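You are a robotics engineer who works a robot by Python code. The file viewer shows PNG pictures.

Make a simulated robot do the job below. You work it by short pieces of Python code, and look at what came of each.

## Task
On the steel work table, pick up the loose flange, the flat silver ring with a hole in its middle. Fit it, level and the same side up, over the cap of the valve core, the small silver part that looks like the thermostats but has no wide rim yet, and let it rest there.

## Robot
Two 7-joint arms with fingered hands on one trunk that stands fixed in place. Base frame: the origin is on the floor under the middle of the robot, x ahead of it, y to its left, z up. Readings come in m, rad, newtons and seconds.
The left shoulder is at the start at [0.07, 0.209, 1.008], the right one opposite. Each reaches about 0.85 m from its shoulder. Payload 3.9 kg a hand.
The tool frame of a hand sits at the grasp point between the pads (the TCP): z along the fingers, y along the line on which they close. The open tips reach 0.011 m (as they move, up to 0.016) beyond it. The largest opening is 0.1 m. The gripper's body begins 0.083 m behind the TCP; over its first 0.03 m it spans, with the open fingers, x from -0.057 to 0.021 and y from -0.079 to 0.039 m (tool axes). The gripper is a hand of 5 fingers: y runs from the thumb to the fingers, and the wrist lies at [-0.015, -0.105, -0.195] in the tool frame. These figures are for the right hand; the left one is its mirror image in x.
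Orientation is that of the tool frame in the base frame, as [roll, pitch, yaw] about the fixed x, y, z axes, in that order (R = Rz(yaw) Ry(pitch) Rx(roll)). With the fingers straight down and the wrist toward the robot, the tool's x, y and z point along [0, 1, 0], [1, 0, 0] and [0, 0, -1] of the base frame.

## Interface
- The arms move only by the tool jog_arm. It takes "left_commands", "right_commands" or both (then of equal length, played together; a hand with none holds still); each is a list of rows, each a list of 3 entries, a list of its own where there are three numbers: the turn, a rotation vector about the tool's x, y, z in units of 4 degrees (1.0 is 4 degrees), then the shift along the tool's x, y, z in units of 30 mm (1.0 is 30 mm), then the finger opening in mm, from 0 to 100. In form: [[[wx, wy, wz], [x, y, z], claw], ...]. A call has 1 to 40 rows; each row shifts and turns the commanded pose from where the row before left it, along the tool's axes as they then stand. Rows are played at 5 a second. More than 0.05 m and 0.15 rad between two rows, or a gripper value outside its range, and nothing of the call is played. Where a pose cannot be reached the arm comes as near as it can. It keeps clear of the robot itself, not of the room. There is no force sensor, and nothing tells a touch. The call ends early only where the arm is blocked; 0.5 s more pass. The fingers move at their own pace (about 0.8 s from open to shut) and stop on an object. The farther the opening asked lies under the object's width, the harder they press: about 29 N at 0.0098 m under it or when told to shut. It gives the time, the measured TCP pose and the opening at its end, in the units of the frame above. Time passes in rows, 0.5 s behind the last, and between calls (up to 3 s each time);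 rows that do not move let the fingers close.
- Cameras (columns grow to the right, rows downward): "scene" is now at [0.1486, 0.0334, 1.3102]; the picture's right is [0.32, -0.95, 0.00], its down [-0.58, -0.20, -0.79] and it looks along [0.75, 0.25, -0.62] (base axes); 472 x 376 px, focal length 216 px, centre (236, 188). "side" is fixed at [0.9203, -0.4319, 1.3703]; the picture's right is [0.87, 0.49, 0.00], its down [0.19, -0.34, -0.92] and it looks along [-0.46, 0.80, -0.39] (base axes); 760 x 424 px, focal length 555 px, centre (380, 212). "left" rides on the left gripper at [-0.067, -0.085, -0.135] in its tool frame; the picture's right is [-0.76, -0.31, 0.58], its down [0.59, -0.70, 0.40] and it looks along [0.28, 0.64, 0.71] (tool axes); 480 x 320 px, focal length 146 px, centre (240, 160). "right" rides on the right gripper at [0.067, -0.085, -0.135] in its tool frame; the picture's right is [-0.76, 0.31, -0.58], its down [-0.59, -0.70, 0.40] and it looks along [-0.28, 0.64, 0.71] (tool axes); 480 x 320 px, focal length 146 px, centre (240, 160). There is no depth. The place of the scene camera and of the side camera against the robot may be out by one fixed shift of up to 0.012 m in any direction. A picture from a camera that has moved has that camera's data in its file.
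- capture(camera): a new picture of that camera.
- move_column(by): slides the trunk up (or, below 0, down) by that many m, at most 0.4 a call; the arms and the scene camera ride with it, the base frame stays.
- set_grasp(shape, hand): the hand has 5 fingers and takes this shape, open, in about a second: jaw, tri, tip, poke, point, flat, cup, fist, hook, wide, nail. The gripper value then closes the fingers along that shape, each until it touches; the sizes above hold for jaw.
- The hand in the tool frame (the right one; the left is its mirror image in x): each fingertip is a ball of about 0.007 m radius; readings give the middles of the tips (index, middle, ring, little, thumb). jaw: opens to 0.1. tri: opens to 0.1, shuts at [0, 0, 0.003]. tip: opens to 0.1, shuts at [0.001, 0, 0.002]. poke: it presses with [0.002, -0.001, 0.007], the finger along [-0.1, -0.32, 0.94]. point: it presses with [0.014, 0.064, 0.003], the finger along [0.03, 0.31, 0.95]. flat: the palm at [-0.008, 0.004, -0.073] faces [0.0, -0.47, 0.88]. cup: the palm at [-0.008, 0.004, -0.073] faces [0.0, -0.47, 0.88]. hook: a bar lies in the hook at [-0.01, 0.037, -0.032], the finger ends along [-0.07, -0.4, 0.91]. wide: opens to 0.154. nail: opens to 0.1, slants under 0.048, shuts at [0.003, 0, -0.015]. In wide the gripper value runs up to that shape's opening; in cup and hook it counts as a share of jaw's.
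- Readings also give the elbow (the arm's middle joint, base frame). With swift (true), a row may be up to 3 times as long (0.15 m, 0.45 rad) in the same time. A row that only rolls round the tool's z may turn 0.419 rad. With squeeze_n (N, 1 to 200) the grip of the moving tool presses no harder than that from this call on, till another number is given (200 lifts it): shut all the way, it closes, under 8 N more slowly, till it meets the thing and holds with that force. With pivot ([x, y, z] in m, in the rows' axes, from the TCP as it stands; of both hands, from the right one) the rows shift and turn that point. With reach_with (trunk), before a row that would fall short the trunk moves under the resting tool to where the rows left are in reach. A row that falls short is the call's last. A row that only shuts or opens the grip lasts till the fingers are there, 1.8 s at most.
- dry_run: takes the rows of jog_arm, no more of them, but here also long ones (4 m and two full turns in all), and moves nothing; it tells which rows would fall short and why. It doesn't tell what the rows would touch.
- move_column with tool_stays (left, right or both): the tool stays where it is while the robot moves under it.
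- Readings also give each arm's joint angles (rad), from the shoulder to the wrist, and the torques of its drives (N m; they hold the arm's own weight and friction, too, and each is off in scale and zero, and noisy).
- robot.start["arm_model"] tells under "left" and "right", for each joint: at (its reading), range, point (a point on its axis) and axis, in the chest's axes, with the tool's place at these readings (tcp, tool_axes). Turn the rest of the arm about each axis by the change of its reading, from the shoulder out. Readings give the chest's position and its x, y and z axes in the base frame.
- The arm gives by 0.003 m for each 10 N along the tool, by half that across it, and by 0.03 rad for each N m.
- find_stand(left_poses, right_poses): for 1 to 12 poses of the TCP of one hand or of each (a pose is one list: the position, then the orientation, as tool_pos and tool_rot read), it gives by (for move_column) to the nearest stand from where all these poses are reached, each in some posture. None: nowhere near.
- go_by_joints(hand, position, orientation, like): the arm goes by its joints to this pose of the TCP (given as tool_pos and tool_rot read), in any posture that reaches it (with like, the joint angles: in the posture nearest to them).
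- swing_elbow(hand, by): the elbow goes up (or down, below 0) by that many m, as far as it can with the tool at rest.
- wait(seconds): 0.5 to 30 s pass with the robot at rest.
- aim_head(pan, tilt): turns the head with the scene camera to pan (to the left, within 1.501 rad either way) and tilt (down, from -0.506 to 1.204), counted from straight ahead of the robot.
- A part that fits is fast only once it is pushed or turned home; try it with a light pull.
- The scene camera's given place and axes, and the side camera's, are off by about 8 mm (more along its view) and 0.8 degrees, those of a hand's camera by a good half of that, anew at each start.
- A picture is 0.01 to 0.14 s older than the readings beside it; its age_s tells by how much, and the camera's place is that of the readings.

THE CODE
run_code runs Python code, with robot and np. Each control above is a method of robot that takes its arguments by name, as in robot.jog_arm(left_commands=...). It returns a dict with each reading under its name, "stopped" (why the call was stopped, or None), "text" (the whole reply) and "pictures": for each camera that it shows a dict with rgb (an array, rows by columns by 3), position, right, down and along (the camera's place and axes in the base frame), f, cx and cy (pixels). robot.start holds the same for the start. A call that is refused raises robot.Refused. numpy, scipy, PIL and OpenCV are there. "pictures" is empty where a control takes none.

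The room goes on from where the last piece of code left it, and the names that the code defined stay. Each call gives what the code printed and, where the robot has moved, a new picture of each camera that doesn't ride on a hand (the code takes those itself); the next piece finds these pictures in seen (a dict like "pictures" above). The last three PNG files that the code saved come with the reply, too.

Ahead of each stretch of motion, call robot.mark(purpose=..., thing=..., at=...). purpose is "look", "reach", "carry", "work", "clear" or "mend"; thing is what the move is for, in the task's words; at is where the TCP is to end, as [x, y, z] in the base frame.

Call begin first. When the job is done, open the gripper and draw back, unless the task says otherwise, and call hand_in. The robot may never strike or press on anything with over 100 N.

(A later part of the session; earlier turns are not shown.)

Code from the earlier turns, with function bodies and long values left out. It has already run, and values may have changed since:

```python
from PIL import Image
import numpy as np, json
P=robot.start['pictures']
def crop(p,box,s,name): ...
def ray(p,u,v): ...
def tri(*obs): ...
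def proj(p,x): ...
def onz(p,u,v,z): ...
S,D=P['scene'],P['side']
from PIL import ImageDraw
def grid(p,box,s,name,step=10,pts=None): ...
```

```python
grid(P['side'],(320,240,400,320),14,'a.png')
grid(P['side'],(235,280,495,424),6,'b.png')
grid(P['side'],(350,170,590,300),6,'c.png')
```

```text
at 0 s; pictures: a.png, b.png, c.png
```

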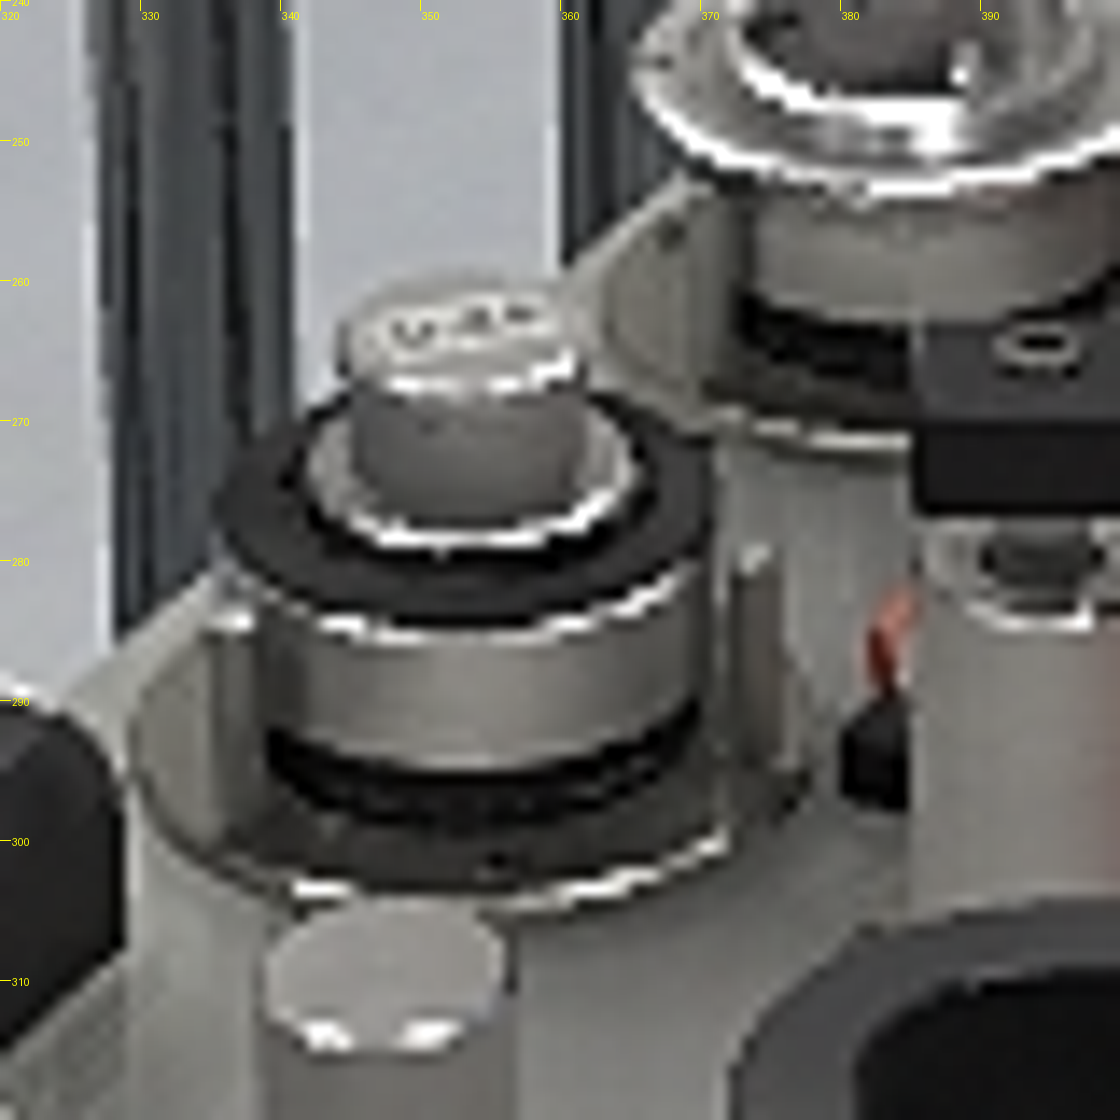

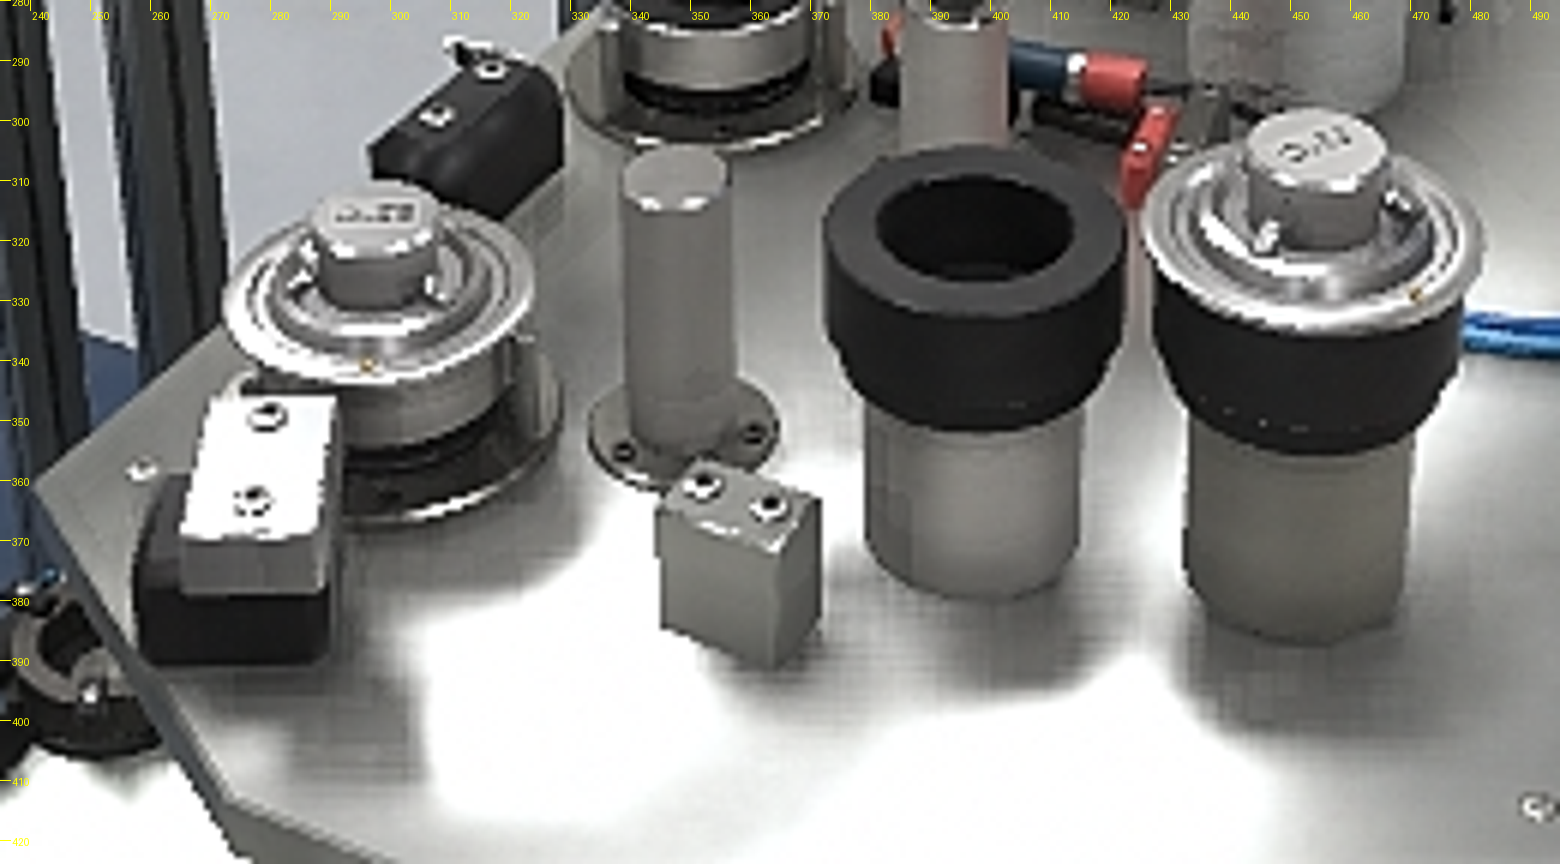

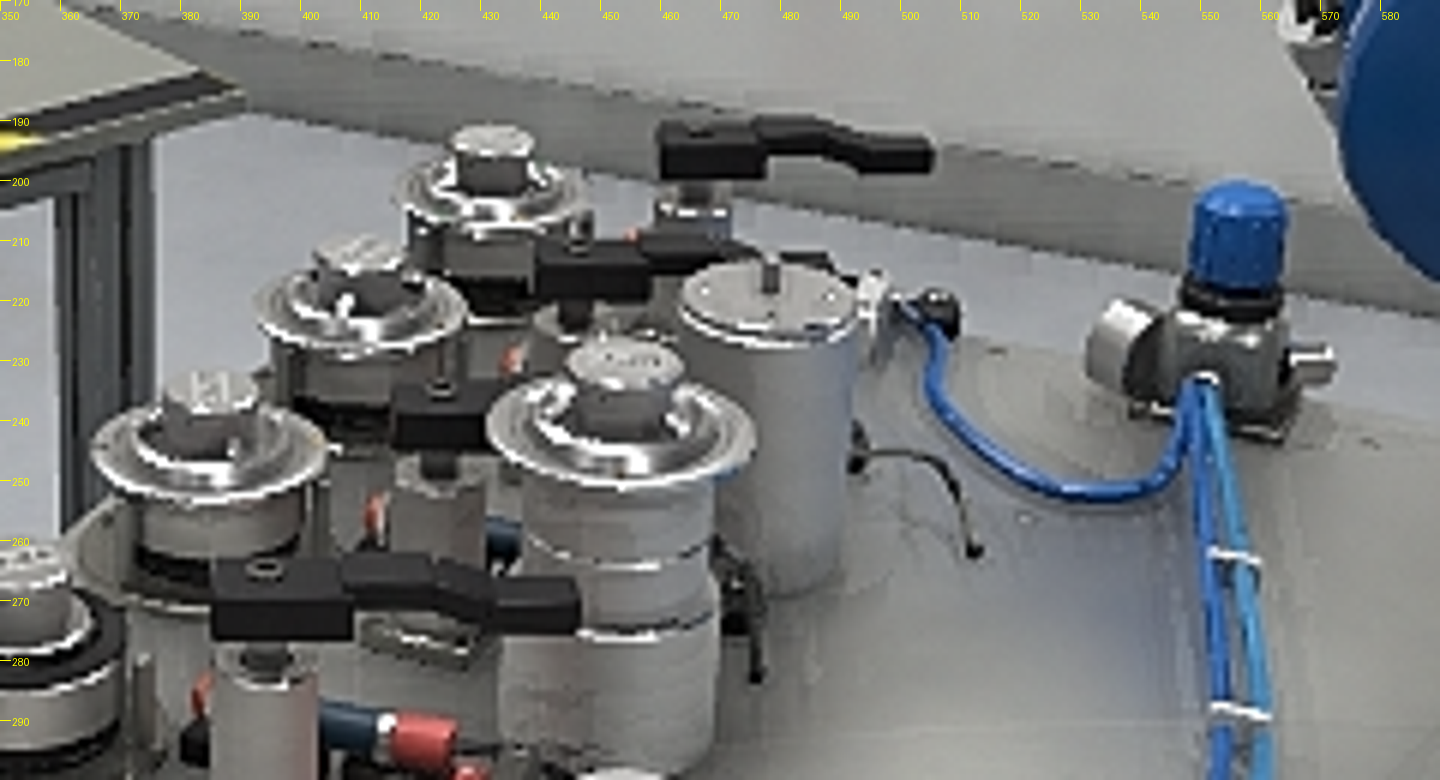

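```python
from scipy.optimize import least_squares
from scipy.spatial.transform import Rotation as Rot
def c(box,s): return lambda x,y:(box[0]+x/s,box[1]+y/s)
r_,l_,s_,da,db,dc=c((80,50),8),c((290,60),8),c((170,135),10),c((320,240),14),c((235,280),6),c((350,170),6)
OBS={
'core':dict(right=r_(457,678),left=l_(652,872),scene=s_(357,652),side=da(463,330)),
'near':dict(right=r_(802,1030),scene=s_(1058,762),side=db(374,213)),
'bring':dict(right=r_(1027,777),left=l_(952,268),scene=s_(1039,343),side=db(975,227)),
'post':dict(right=r_(888,872),left=l_(1133,453),scene=s_(987,535),side=db(675,175)),
's1':dict(right=r_(528,899),left=l_(1016,884),scene=s_(613,843),side=db(491,68)),
's2':dict(right=r_(575,947),left=l_(1140,853),scene=s_(714,864),side=db(437,114)),
'cl4':dict(right=r_(695,592),left=l_(568,615),scene=s_(514,402),side=dc(265,568)),
'cl3':dict(right=r_(473,344),left=l_(188,773),scene=s_(95,334),side=dc(441,386)),
'th3':dict(right=r_(208,400),left=l_(242,998),side=dc(209,388)),
'tall':dict(right=r_(683,310),left=l_(183,557),side=dc(625,360)),
'bA':dict(left=l_(1235,353),scene=s_(1180,590),side=db(703,482)),
'bB':dict(right=r_(1027,932),left=l_(1192,320),scene=s_(1190,558),side=db(769,504)),
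'k1':dict(right=r_(926,1133),scene=s_(1312,812),side=db(266,413)),
'k2':dict(right=r_(995,1155),scene=s_(1421,785),side=db(252,500)),
'ts1':dict(right=r_(737,1218),scene=s_(1163,1103),side=db(141,470)),
'ts2':dict(right=r_(1163,771),side=db(1537,806)),
'ts3':dict(left=l_(308,236),side=(588.8,372.8)),
'c1':dict(right=r_(725,1280),scene=s_(1237,1198),side=db(35,482)),
'c2':dict(right=r_(1022,1210),scene=s_(1523,908),side=db(228,797)),
'c3':dict(right=r_(1265,948),left=l_(1215,13),scene=s_(1507,437)),
'h1':dict(right=r_(808,297),side=dc(1240,711),scene=s_(60,148)),
'h2':dict(right=r_(657,155),side=dc(1234,556)),
'bolt':dict(right=r_(935,303),scene=s_(425,75),side=(600.3,301.5)),
'fl':dict(right=r_(1075,570),left=l_(378,267),side=(547.0,361.7)),
}
IM={k:P[k] for k in P}; CAM={k:k for k in P}
def corr(p,e):
    B=np.stack([p['right'],p['down'],p['along']],1)
    B2=B@Rot.from_rotvec(e[3:]).as_matrix()
    q=dict(p); q['position']=np.array(p['position'])+B@e[:3]; q['right'],q['down'],q['along']=B2.T
    return q
cams=['right','left','scene','side']
SIG={'right':(0.003,0.005),'left':(0.003,0.005),'scene':(0.009,0.009),'side':(0.009,0.009)}
def BA(verbose=True):
    names=list(OBS)
    X0=np.array([tri(*[(IM[k],*uv) for k,uv in OBS[n].items()])[0] for n in names])
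    def f(x):
        E={k:x[6*i:6*i+6] for i,k in enumerate(cams)}; X=x[24:].reshape(-1,3); r=[]
        Q={k:corr(IM[k],E[CAM[k]]) for k in IM}
        for n,xx in zip(names,X):
            for k,uv in OBS[n].items(): r+=list((proj(Q[k],xx)-uv)/0.4)
        for k in cams: r+=list(E[k][:3]/SIG[k][0])+list(E[k][3:]/SIG[k][1])
        return np.array(r)
    s=least_squares(f,np.r_[np.zeros(24),X0.ravel()],loss='soft_l1',f_scale=2.0,x_scale=0.01)
    E={k:s.x[6*i:6*i+6] for i,k in enumerate(cams)}; X=dict(zip(names,s.x[24:].reshape(-1,3)))
    Q={k:corr(IM[k],E[CAM[k]]) for k in IM}
    cov=np.linalg.inv(s.jac.T@s.jac); sd=np.sqrt(np.diag(cov))[24:].reshape(-1,3)
    if verbose:
        for k in cams: print(k,np.round(E[k],4))
        for n,d in zip(names,sd): print(n,np.round(X[n],4),np.round(d*1000,1),{k:np.round(proj(Q[k],X[n])-uv,1).tolist() for k,uv in OBS[n].items()})
    return E,X,Q
E,X,Q=BA()
```

```text
right [ 0.0025  0.0014  0.0039  0.0007 -0.0008 -0.0057]
left [-0.0022  0.002  -0.004   0.0075  0.0002  0.0023]
scene [-0.0123  0.0032  0.0141 -0.0094  0.008  -0.0003]
side [0.0036 0.0001 0.0056 0.0072 0.0005 0.0034]
core [0.4959 0.2365 0.9551] [3.2 2.9 5.2] {'right': [0.2, 0.1], 'left': [0.3, 0.2], 'scene': [-0.2, 0.1], 'side': [0.3, -0.1]}
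near [0.5111 0.0709 0.9566] [3.2 2.8 5. ] {'right': [0.2, -0.3], 'scene': [-0.1, 0.1], 'side': [-0.1, 0.0]}
bring [0.6455 0.1031 0.9777] [4.  2.8 4.9] {'right': [0.2, 0.0], 'left': [-0.1, -0.2], 'scene': [-0.2, 0.1], 'side': [-0.1, 0.0]}
post [0.5717 0.1009 0.9687] [3.5 2.7 4.9] {'right': [0.4, -0.2], 'left': [-0.1, 0.1], 'scene': [-0.2, -0.0], 'side': [-0.2, 0.1]}
s1 [0.4751 0.1643 0.9352] [3.1 2.7 5.3] {'right': [0.1, -0.5], 'left': [0.1, 0.1], 'scene': [-0.1, -0.0], 'side': [-0.1, 0.1]}
s2 [0.4762 0.1403 0.9351] [3.1 2.7 5.3] {'right': [0.2, 0.1], 'left': [-0.1, 0.1], 'scene': [-0.0, 0.0], 'side': [0.0, -0.1]}
cl4 [0.5751 0.2263 0.9782] [3.6 2.9 5. ] {'right': [0.2, 0.3], 'left': [0.1, 0.2], 'scene': [-0.2, -0.1], 'side': [0.1, -0.1]}
cl3 [0.5672 0.3438 0.9786] [3.6 3.5 5.2] {'right': [-0.2, -0.0], 'left': [-0.2, -0.8], 'scene': [-0.1, -0.0], 'side': [-0.2, 0.2]}
th3 [0.4886 0.3536 0.9569] [3.3 3.6 5.5] {'right': [-0.3, 0.4], 'left': [0.0, -0.3], 'side': [0.2, -0.1]}
tall [0.6307 0.3199 1.0103] [4.  3.3 4.9] {'right': [0.4, -0.0], 'left': [-0.2, 0.2], 'side': [-0.1, -0.0]}
bA [0.6096 0.0519 0.9335] [3.8 2.9 5.3] {'left': [0.1, 0.4], 'scene': [0.5, 0.1], 'side': [0.3, -0.1]}
bB [0.6252 0.0522 0.9334] [3.9 2.9 5.2] {'right': [-0.1, 0.1], 'left': [0.1, 0.3], 'scene': [0.2, -0.2], 'side': [0.1, -0.0]}
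k1 [0.5262 0.0136 0.9451] [3.3 3.  5.1] {'right': [-0.3, -0.1], 'scene': [0.2, -0.0], 'side': [0.0, 0.0]}
k2 [ 0.5422 -0.0102  0.9452] [3.4 3.1 5.1] {'right': [-0.3, -0.1], 'scene': [0.5, 0.3], 'side': [0.2, -0.1]}
ts1 [0.4713 0.0321 0.8983] [3.2 3.  5.5] {'right': [0.0, -0.3], 'scene': [0.4, 0.5], 'side': [0.2, -0.1]}
ts2 [0.7817 0.081  0.9015] [5.1 3.4 5.7] {'right': [0.0, -0.0], 'side': [-0.0, 0.0]}
ts3 [0.8665 0.2165 0.8998] [5.9 3.5 5.9] {'left': [-0.4, -0.3], 'side': [-0.1, 0.1]}
c1 [0.4538 0.0159 0.8987] [3.1 3.  5.5] {'right': [-0.0, 0.3], 'scene': [-0.6, -0.7], 'side': [-0.3, 0.2]}
c2 [ 0.5571 -0.0414  0.9007] [3.6 3.3 5.5] {'right': [-0.1, 0.2], 'scene': [-0.2, -0.3], 'side': [-0.1, 0.1]}
c3 [ 0.7602 -0.0325  0.8991] [5.6 3.7 6.3] {'right': [0.0, 0.5], 'left': [-0.1, -0.4], 'scene': [-0.5, 0.1]}
h1 [0.7825 0.3978 0.9094] [5.3 4.6 6.2] {'right': [-0.5, -0.5], 'side': [0.2, -0.3], 'scene': [23.2, 1.2]}
h2 [0.7597 0.4878 0.9092] [5.2 5.2 6.3] {'right': [-0.1, 0.2], 'side': [0.1, -0.1]}
bolt [0.8521 0.3742 0.9176] [5.8 4.3 6. ] {'right': [-0.1, -0.2], 'scene': [-0.1, -0.7], 'side': [-0.1, 0.3]}
fl [0.8158 0.2015 0.9086] [5.4 3.3 5.7] {'right': [-0.1, 0.2], 'left': [0.1, -0.0], 'side': [0.1, -0.0]}
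at 0 s; pictures: none, as the robot has not moved
```

```python
OBS['h1'].pop('scene'); OBS['h2']['scene']=s_(60,148)
E,X,Q=BA(False)
for n in X: print(n,np.round(X[n],4))
def circ(cn,r,z,n=48):
    a=np.linspace(0,2*np.pi,n,endpoint=False); return np.c_[cn[0]+r*np.cos(a),cn[1]+r*np.sin(a),np.full(n,z)]
def fitc(p,pts,z):
    W=np.array([onz(p,u,v,z) for u,v in pts])[:,:2]
    s=least_squares(lambda x:np.linalg.norm(W-x[:2],axis=1)-x[2],np.r_[W.mean(0),0.02]); return s.x,np.abs(s.fun).max()
fc=c((500,330),12)
outer=[fc(*a) for a in [(226,420),(250,475),(330,555),(450,620),(560,650),(660,657),(770,638),(850,590),(897,490),(870,410),(790,335),(690,280),(600,250),(500,243),(400,255),(290,305),(245,355)]]
hole=[fc(*a) for a in [(415,360),(440,420),(510,463),(600,482),(680,465),(715,410),(680,345),(600,298),(520,283),(450,305)]]
top=[fc(*a) for a in [(350,350),(380,430),(460,487),(540,510),(620,516),(720,497),(785,420),(740,335),(660,283),(520,255),(420,275)]]
for z in (0.900,0.902): print('outer',z,fitc(Q['side'],outer,z))
for z in (0.906,0.908,0.910,0.912): print(z,'hole',fitc(Q['side'],hole,z),'top',fitc(Q['side'],top,z))
cap=[da(*a) for a in [(342,345),(380,385),(460,395),(540,380),(585,335),(545,285),(465,272),(385,292)]]
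print('cap',fitc(Q['side'],cap,X['core'][2]-0.001))
sh=[da(*a) for a in [(305,465),(350,520),(460,550),(570,530),(638,465),(600,410),(335,410)]]
for z in (0.937,0.939,0.941,0.943): print('shoulder',z,fitc(Q['side'],sh,z))
bl=[da(*a) for a in [(215,520),(280,595),(460,630),(620,595),(715,510),(660,410),(280,425)]]
for z in (0.931,0.933,0.935,0.937): print('black',z,fitc(Q['side'],bl,z))
```

```text
core [0.4959 0.2364 0.955 ]
near [0.5111 0.0706 0.9566]
bring [0.6456 0.1029 0.9776]
post [0.5718 0.1007 0.9686]
s1 [0.4751 0.1641 0.9351]
s2 [0.4762 0.1401 0.935 ]
cl4 [0.5751 0.2262 0.9781]
cl3 [0.5673 0.3438 0.9785]
th3 [0.4888 0.3533 0.9569]
tall [0.6309 0.3197 1.0101]
bA [0.6097 0.0517 0.9334]
bB [0.6253 0.0521 0.9333]
k1 [0.5262 0.0133 0.9451]
k2 [ 0.5422 -0.0104  0.9451]
ts1 [0.4713 0.0318 0.8983]
ts2 [0.782  0.0805 0.9015]
ts3 [0.8667 0.2163 0.8995]
c1 [0.4537 0.0156 0.8987]
c2 [ 0.5571 -0.0416  0.9005]
c3 [ 0.7595 -0.032   0.8997]
h1 [0.783  0.3942 0.9103]
h2 [0.7603 0.4852 0.9103]
bolt [0.8523 0.375  0.9169]
fl [0.816  0.2012 0.9083]
outer 0.9 (array([0.81650729, 0.20189565, 0.03543025]), np.float64(0.0013872913202534545))
outer 0.902 (array([0.81695565, 0.19921461, 0.03527895]), np.float64(0.0013813668863038794))
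0.906 hole (array([0.81540286, 0.20397464, 0.0165464 ]), np.float64(0.0009974238396591069)) top (array([0.81558851, 0.20379665, 0.02301632]), np.float64(0.0008728682860355934))
0.908 hole (array([0.81586182, 0.20124982, 0.01647482]), np.float64(0.0009931090567633777)) top (array([0.81604666, 0.20107259, 0.02291675]), np.float64(0.0008690923223795763))
0.91 hole (array([0.81632078, 0.19852499, 0.01640325]), np.float64(0.0009887942738722628)) top (array([0.81650482, 0.19834853, 0.02281719]), np.float64(0.0008653163587358237))
0.912 hole (array([0.81677973, 0.19580017, 0.01633167]), np.float64(0.0009844794909943978)) top (array([0.81696297, 0.19562448, 0.02271762]), np.float64(0.0008615403950581017))
cap (array([0.49519655, 0.23691278, 0.01452265]), np.float64(0.000690921172623038))
shoulder 0.937 (array([0.49518517, 0.23764283, 0.01957386]), np.float64(0.0010767948130941812))
shoulder 0.939 (array([0.49716191, 0.23456605, 0.0194831 ]), np.float64(0.0010718018939092633))
shoulder 0.941 (array([0.49913865, 0.23148928, 0.01939234]), np.float64(0.0010668089748823023))
shoulder 0.943 (array([0.50111539, 0.2284125 , 0.01930158]), np.float64(0.001061816055781508))
black 0.931 (array([0.49356858, 0.23935322, 0.02946029]), np.float64(0.000981412861033891))
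black 0.933 (array([0.4955256 , 0.23631084, 0.02932556]), np.float64(0.000976924644316951))
black 0.935 (array([0.49748261, 0.23326845, 0.02919083]), np.float64(0.0009724364276776712))
black 0.937 (array([0.49943962, 0.23022607, 0.02905611]), np.float64(0.0009679482109561897))
at 0 s; pictures: none, as the robot has not moved
```

```python
def cap(cam,n=1):
    ps=[robot.capture(camera=cam)['pictures'][cam] for _ in range(n)]
    p=dict(ps[-1]); p['rgb']=np.clip(np.mean([q['rgb'] for q in ps],0)+.5,0,255).astype(np.uint8); return p
D2=cap('side',6)
im=Image.fromarray(D2['rgb']).crop((512,344,582,390)).resize((70*20,46*20),Image.NEAREST); im.save('a.png')
grid(D2,(90,0,260,130),8,'b.png')
grid(D2,(310,0,420,70),10,'c.png')
for yaw in (0.6,1.0,1.3,1.571,1.9,2.3,2.7):
    r=robot.find_stand(left_poses=[[0.816,0.201,0.905,np.pi,0,yaw],[0.816,0.201,1.0,np.pi,0,yaw],[0.496,0.236,0.94,np.pi,0,yaw],[0.496,0.236,1.04,np.pi,0,yaw]])
    print('L',yaw,r['text'])
    r=robot.find_stand(right_poses=[[0.816,0.201,0.905,np.pi,0,yaw],[0.816,0.201,1.0,np.pi,0,yaw],[0.496,0.236,0.94,np.pi,0,yaw],[0.496,0.236,1.04,np.pi,0,yaw]])
    print('R',yaw,r['text'])
```

```text
L 0.6 by: None
R 0.6 by: None
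L 1.0 by: None
R 1.0 by: None
L 1.3 by: None
R 1.3 by: None
L 1.571 by: None
R 1.571 by: None
L 1.9 by: None
R 1.9 by: None
L 2.3 by: None
R 2.3 by: None
L 2.7 by: None
R 2.7 by: None
at 0 s; pictures: scene, side, a.png, b.png, c.png
```

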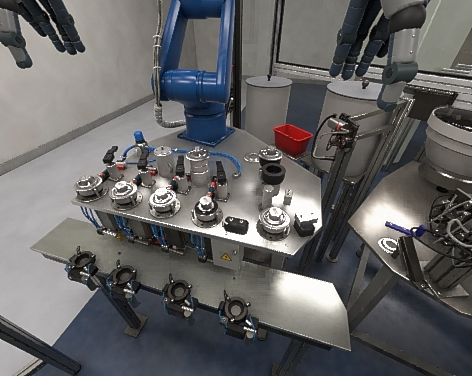

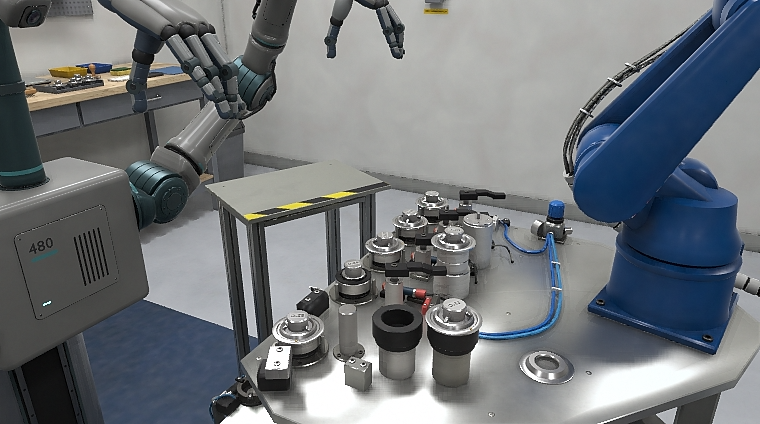

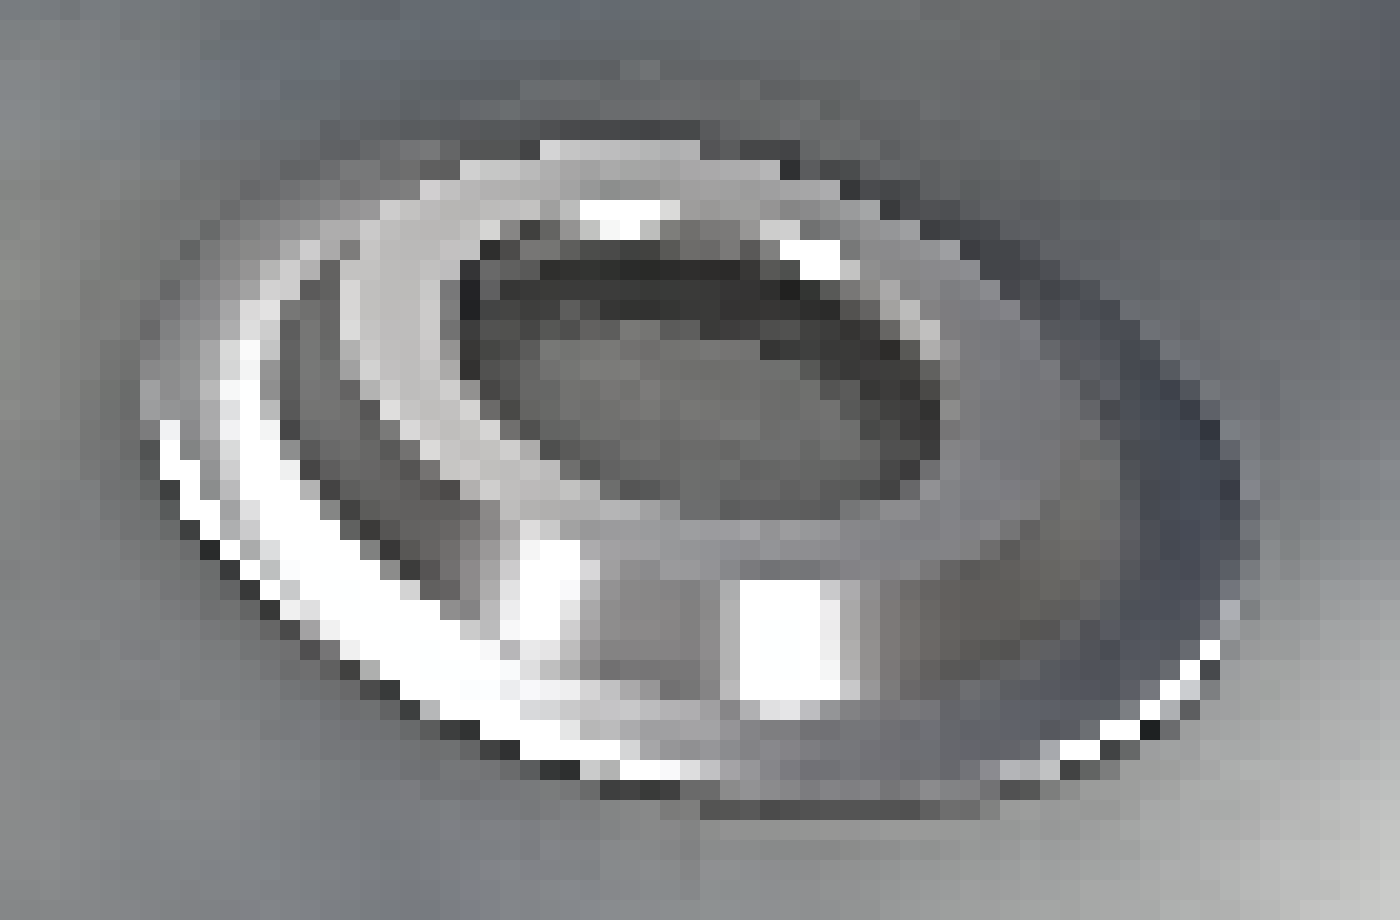

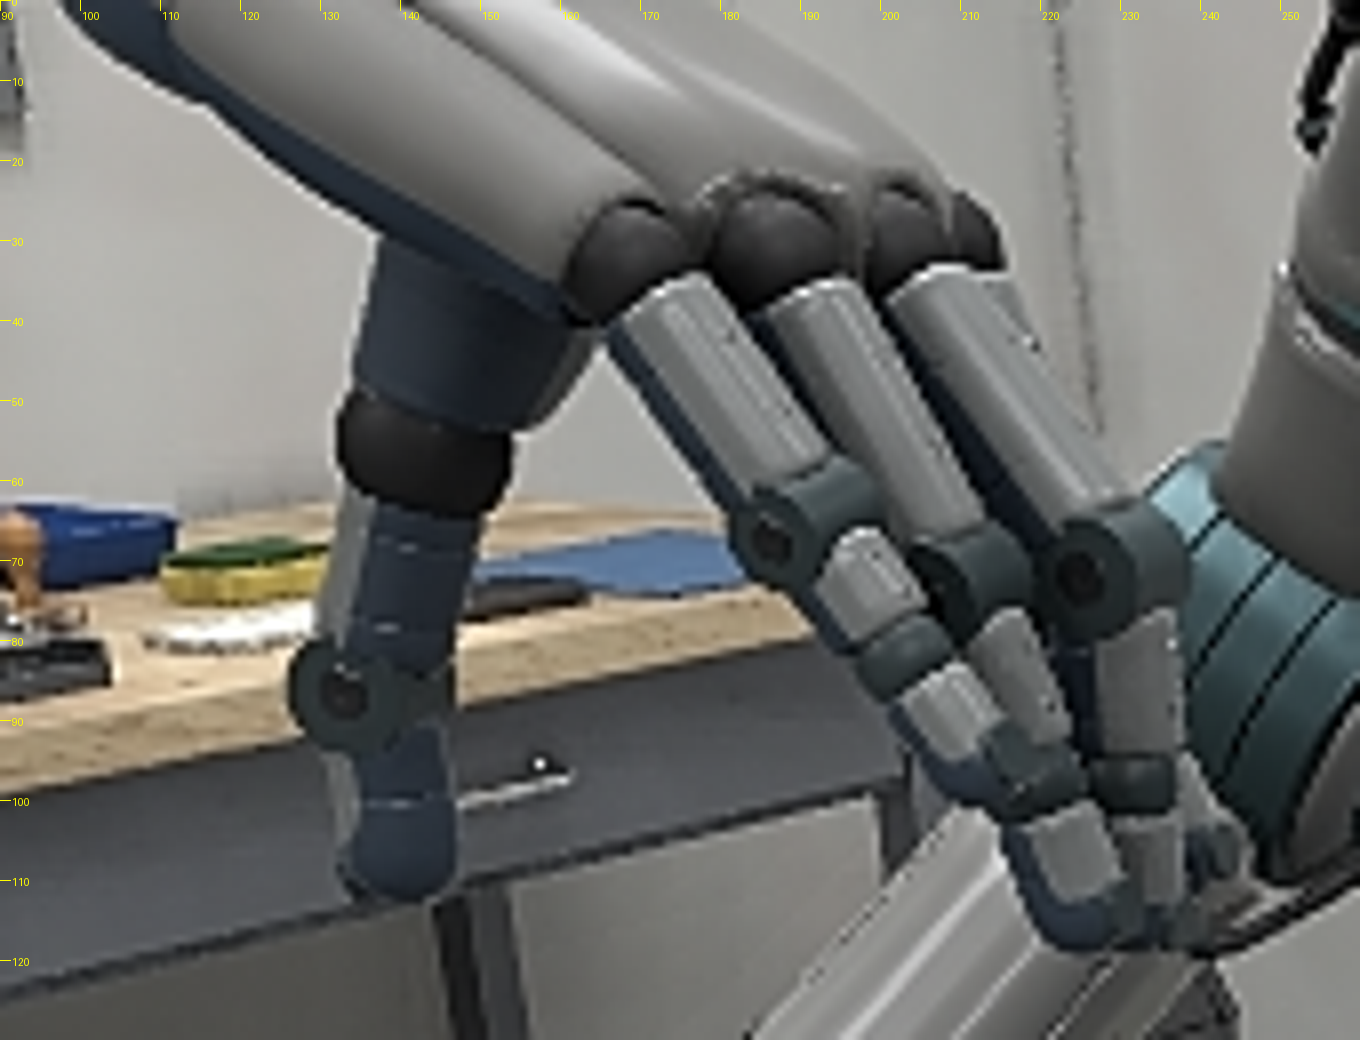

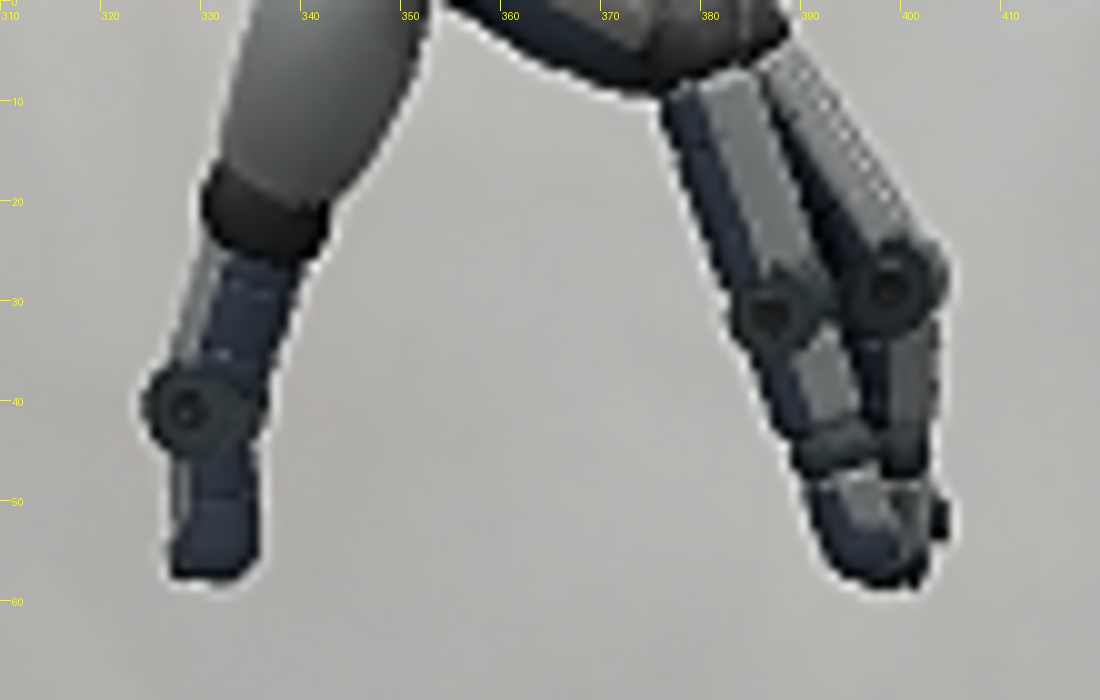

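```python
AM=robot.start['arm_model']
def fk(h,q,chz=1.0087,full=False):
    m=AM[h]; R=np.eye(3); t=np.zeros(3); pts=[]
    for i in range(7):
        a=np.array(m['axis'][i]); a=a/np.linalg.norm(a); p=np.array(m['point'][i])
        pts.append(R@p+t+[0,0,chz])
        Ri=Rot.from_rotvec(a*(q[i]-m['at'][i])).as_matrix()
        t=R@(p-Ri@p)+t; R=R@Ri
    pos=R@np.array(m['tcp'])+t+[0,0,chz]; Rt=R@np.array(m['tool_axes']).T
    return (pos,Rt,pts) if full else (pos,Rt)
def RPY(r): return Rot.from_euler('xyz',r).as_matrix()
def ik(h,pos,Rt,q0,chz=1.0087,margin=0.03):
    rg=np.array(AM[h]['range']); lo=rg[:,0]+margin; hi=rg[:,1]-margin
    q0=np.clip(q0,lo+1e-4,hi-1e-4)
    def f(q):
        p,R=fk(h,q,chz); return np.r_[(p-pos)*1000,Rot.from_matrix(R.T@Rt).as_rotvec()*300,(q-q0)*0.2]
    s=least_squares(f,q0,bounds=(lo,hi),max_nfev=60)
    return s.x,np.linalg.norm(s.fun[:3]),np.degrees(np.linalg.norm(s.fun[3:6])/300)
for h in ('left','right'):
    p,R,pts=fk(h,AM[h]['at'],full=True)
    print(h,p,[np.round(R.T@(x-p),3).tolist() for x in pts[4:]])
    print(np.linalg.norm(pts[3]-pts[1]),np.linalg.norm(pts[5]-pts[3]),np.linalg.norm(pts[5]-pts[1]))
F=np.array([0.816,0.201,0.908])
def Rdown(yaw,lean=0,side=0):
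    return RPY([np.pi,0,yaw])@Rot.from_euler('xy',[-lean,side]).as_matrix()
print(Rdown(np.pi/2,0.2))
for h in ('left','right'):
  for chz in (1.0087,1.1,1.19):
    for lean in (0,0.1,0.2,0.3):
        out=[]
        for yaw in (1.2,1.571,1.9,2.2):
            q,e,a=ik(h,F,Rdown(yaw,lean),np.array([1.5,0.3,0.5,0.5,0,-1.0,0.5]),chz)
            out.append((round(e,1),round(a,1)))
        print(h,chz,lean,out)
```

```text
left [0.4105 0.4092 1.2579] [[0.107, -0.213, -0.015], [0.015, -0.105, -0.195], [0.015, -0.072, -0.151]]
0.28969212968253033 0.3382034003377257 0.5346090627739114
right [0.4324 0.     1.2446] [[-0.124, -0.286, -0.107], [-0.015, -0.105, -0.195], [-0.015, -0.072, -0.151]]
0.28963986258800783 0.3381701494809972 0.5320091164632427
[[ 2.22044605e-16  9.80066578e-01  1.98669331e-01]
 [ 1.00000000e+00 -2.17618496e-16 -4.41134531e-17]
 [ 0.00000000e+00  1.98669331e-01 -9.80066578e-01]]
left 1.0087 0 [(np.float64(22.6), np.float64(3.0)), (np.float64(13.5), np.float64(1.8)), (np.float64(14.3), np.float64(1.9)), (np.float64(22.4), np.float64(3.0))]
left 1.0087 0.1 [(np.float64(10.4), np.float64(1.4)), (np.float64(0.0), np.float64(0.0)), (np.float64(1.5), np.float64(0.2)), (np.float64(12.2), np.float64(1.6))]
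left 1.0087 0.2 [(np.float64(0.0), np.float64(0.0)), (np.float64(0.0), np.float64(0.0)), (np.float64(0.0), np.float64(0.0)), (np.float64(2.4), np.float64(0.3))]
left 1.0087 0.3 [(np.float64(0.0), np.float64(0.0)), (np.float64(0.0), np.float64(0.0)), (np.float64(0.0), np.float64(0.0)), (np.float64(0.0), np.float64(0.0))]
left 1.1 0 [(np.float64(18.7), np.float64(2.4)), (np.float64(9.1), np.float64(1.1)), (np.float64(10.1), np.float64(1.2)), (np.float64(18.5), np.float64(2.3))]
left 1.1 0.1 [(np.float64(7.1), np.float64(0.9)), (np.float64(0.0), np.float64(0.0)), (np.float64(0.0), np.float64(0.0)), (np.float64(8.9), np.float64(1.1))]
left 1.1 0.2 [(np.float64(0.0), np.float64(0.0)), (np.float64(0.0), np.float64(0.0)), (np.float64(0.0), np.float64(0.0)), (np.float64(0.0), np.float64(0.0))]
left 1.1 0.3 [(np.float64(0.0), np.float64(0.0)), (np.float64(0.0), np.float64(0.0)), (np.float64(0.0), np.float64(0.0)), (np.float64(0.0), np.float64(0.0))]
left 1.19 0 [(np.float64(23.7), np.float64(2.8)), (np.float64(14.0), np.float64(1.6)), (np.float64(14.9), np.float64(1.7)), (np.float64(23.5), np.float64(2.8))]
left 1.19 0.1 [(np.float64(13.0), np.float64(1.4)), (np.float64(1.4), np.float64(0.1)), (np.float64(3.4), np.float64(0.4)), (np.float64(14.9), np.float64(1.7))]
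left 1.19 0.2 [(np.float64(3.1), np.float64(0.3)), (np.float64(0.0), np.float64(0.0)), (np.float64(0.0), np.float64(0.0)), (np.float64(7.2), np.float64(0.8))]
left 1.19 0.3 [(np.float64(0.0), np.float64(0.0)), (np.float64(0.0), np.float64(0.0)), (np.float64(0.0), np.float64(0.0)), (np.float64(0.6), np.float64(0.1))]
right 1.0087 0 [(np.float64(106.7), np.float64(13.5)), (np.float64(92.7), np.float64(11.2)), (np.float64(87.6), np.float64(10.4)), (np.float64(89.9), np.float64(10.7))]
right 1.0087 0.1 [(np.float64(100.4), np.float64(12.5)), (np.float64(82.8), np.float64(9.6)), (np.float64(75.8), np.float64(8.5)), (np.float64(78.1), np.float64(8.9))]
right 1.0087 0.2 [(np.float64(94.7), np.float64(11.6)), (np.float64(73.4), np.float64(8.2)), (np.float64(64.4), np.float64(6.7)), (np.float64(66.7), np.float64(7.1))]
right 1.0087 0.3 [(np.float64(89.7), np.float64(10.9)), (np.float64(64.6), np.float64(6.8)), (np.float64(53.4), np.float64(5.1)), (np.float64(55.7), np.float64(5.5))]
right 1.1 0 [(np.float64(106.0), np.float64(12.7)), (np.float64(92.0), np.float64(10.4)), (np.float64(86.9), np.float64(9.5)), (np.float64(89.2), np.float64(9.9))]
right 1.1 0.1 [(np.float64(100.4), np.float64(11.9)), (np.float64(82.8), np.float64(8.9)), (np.float64(75.8), np.float64(7.7)), (np.float64(78.1), np.float64(8.1))]
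right 1.1 0.2 [(np.float64(95.6), np.float64(11.1)), (np.float64(74.3), np.float64(7.5)), (np.float64(65.3), np.float64(6.1)), (np.float64(67.6), np.float64(6.4))]
right 1.1 0.3 [(np.float64(91.5), np.float64(10.5)), (np.float64(66.6), np.float64(6.4)), (np.float64(55.4), np.float64(4.6)), (np.float64(57.8), np.float64(5.0))]
right 1.19 0 [(np.float64(113.3), np.float64(12.6)), (np.float64(99.9), np.float64(10.2)), (np.float64(95.1), np.float64(9.3)), (np.float64(97.4), np.float64(9.7))]
right 1.19 0.1 [(np.float64(108.6), np.float64(11.9)), (np.float64(91.8), np.float64(8.8)), (np.float64(85.2), np.float64(7.6)), (np.float64(87.5), np.float64(8.0))]
right 1.19 0.2 [(np.float64(104.7), np.float64(11.2)), (np.float64(84.4), np.float64(7.6)), (np.float64(75.9), np.float64(6.0)), (np.float64(78.3), np.float64(6.4))]
right 1.19 0.3 [(np.float64(101.6), np.float64(10.8)), (np.float64(78.0), np.float64(6.5)), (np.float64(67.6), np.float64(4.6)), (np.float64(70.1), np.float64(5.0))]
at 0 s; pictures: none, as the robot has not moved
```

```python
robot.mark(purpose="reach",thing="loose flange",at=[0.816,0.201,0.905])
r=robot.set_grasp(shape="nail",hand="left")
print(r['text'])
D3=cap('side',3); grid(D3,(310,0,420,70),12,'a.png')
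L3=cap('left',3); grid(L3,(150,90,330,270),7,'b.png')
S3=cap('scene',3); grid(S3,(0,0,110,90),10,'c.png')
print('side table',tri((Q['side'],390,183),(Q['left'],214,286)))
for uv in [(207,186),(245,219),(390,183),(320,162)]: print([np.round(onz(Q['side'],*uv,z),3) for z in (0.9,1.0)])
```

```text
time: 0.9
left_tool_pos: [0.4094, 0.4094, 1.2567]
left_tool_rot: [-3.141, 0.0, 1.899]
left_finger_gap: 0.0996
left_shape: nail
left_fingertips: [[-0.0009, 0.055, -0.0001], [0.0091, -0.0107, -0.0295], [0.0245, -0.0142, -0.0356], [0.0335, -0.013, -0.0424], [0.0, -0.0586, 0.0026]]
left_joint angles: [2.96, 1.014, 1.117, 1.299, -0.48, -2.487, 1.415]
left_joint torques: [6.91, -10.39, 4.85, -2.07, -0.31, 0.1, -0.07]
left_elbow: [0.1168, 0.4367, 1.1778]
right_tool_pos: [0.4308, 0.0003, 1.2444]
right_tool_rot: [3.141, 0.0, 1.897]
right_finger_gap: 0.0998
right_shape: jaw
right_fingertips: [[0.0062, 0.0549, 0.0005], [-0.0104, 0.0561, 0.0046], [-0.028, 0.0568, -0.0001], [-0.0438, 0.0529, -0.0209], [-0.0001, -0.0581, 0.0035]]
right_joint angles: [2.96, 0.304, 1.009, 1.314, -0.154, -1.682, 1.016]
right_joint torques: [7.7, 3.0, 2.63, -6.95, -0.45, 0.29, 0.02]
right_elbow: [0.1357, -0.2741, 1.2834]
trunk travel left (down, up): [-0.65, 0.19]
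chest position: [0.0004, -0.0004, 1.0087]
chest axes: [[1.0, 0.0, 0.0], [0.0, 1.0, 0.0], [0.0, 0.0, 1.0]]
head pan, tilt: [0.326, 0.663]
side table (array([0.23581072, 0.83210062, 0.86095534]), [0.002553273935634862, 0.002553273935634665])
[array([-0.1  ,  0.498,  0.9  ]), array([0.118, 0.301, 1.   ])]
[array([0.127, 0.385, 0.9  ]), array([0.297, 0.212, 1.   ])]
[array([0.289, 0.739, 0.9  ]), array([0.424, 0.49 , 1.   ])]
[array([0.031, 0.799, 0.9  ]), array([0.221, 0.538, 1.   ])]
at 1 s; pictures: scene, side, a.png, b.png, c.png
```

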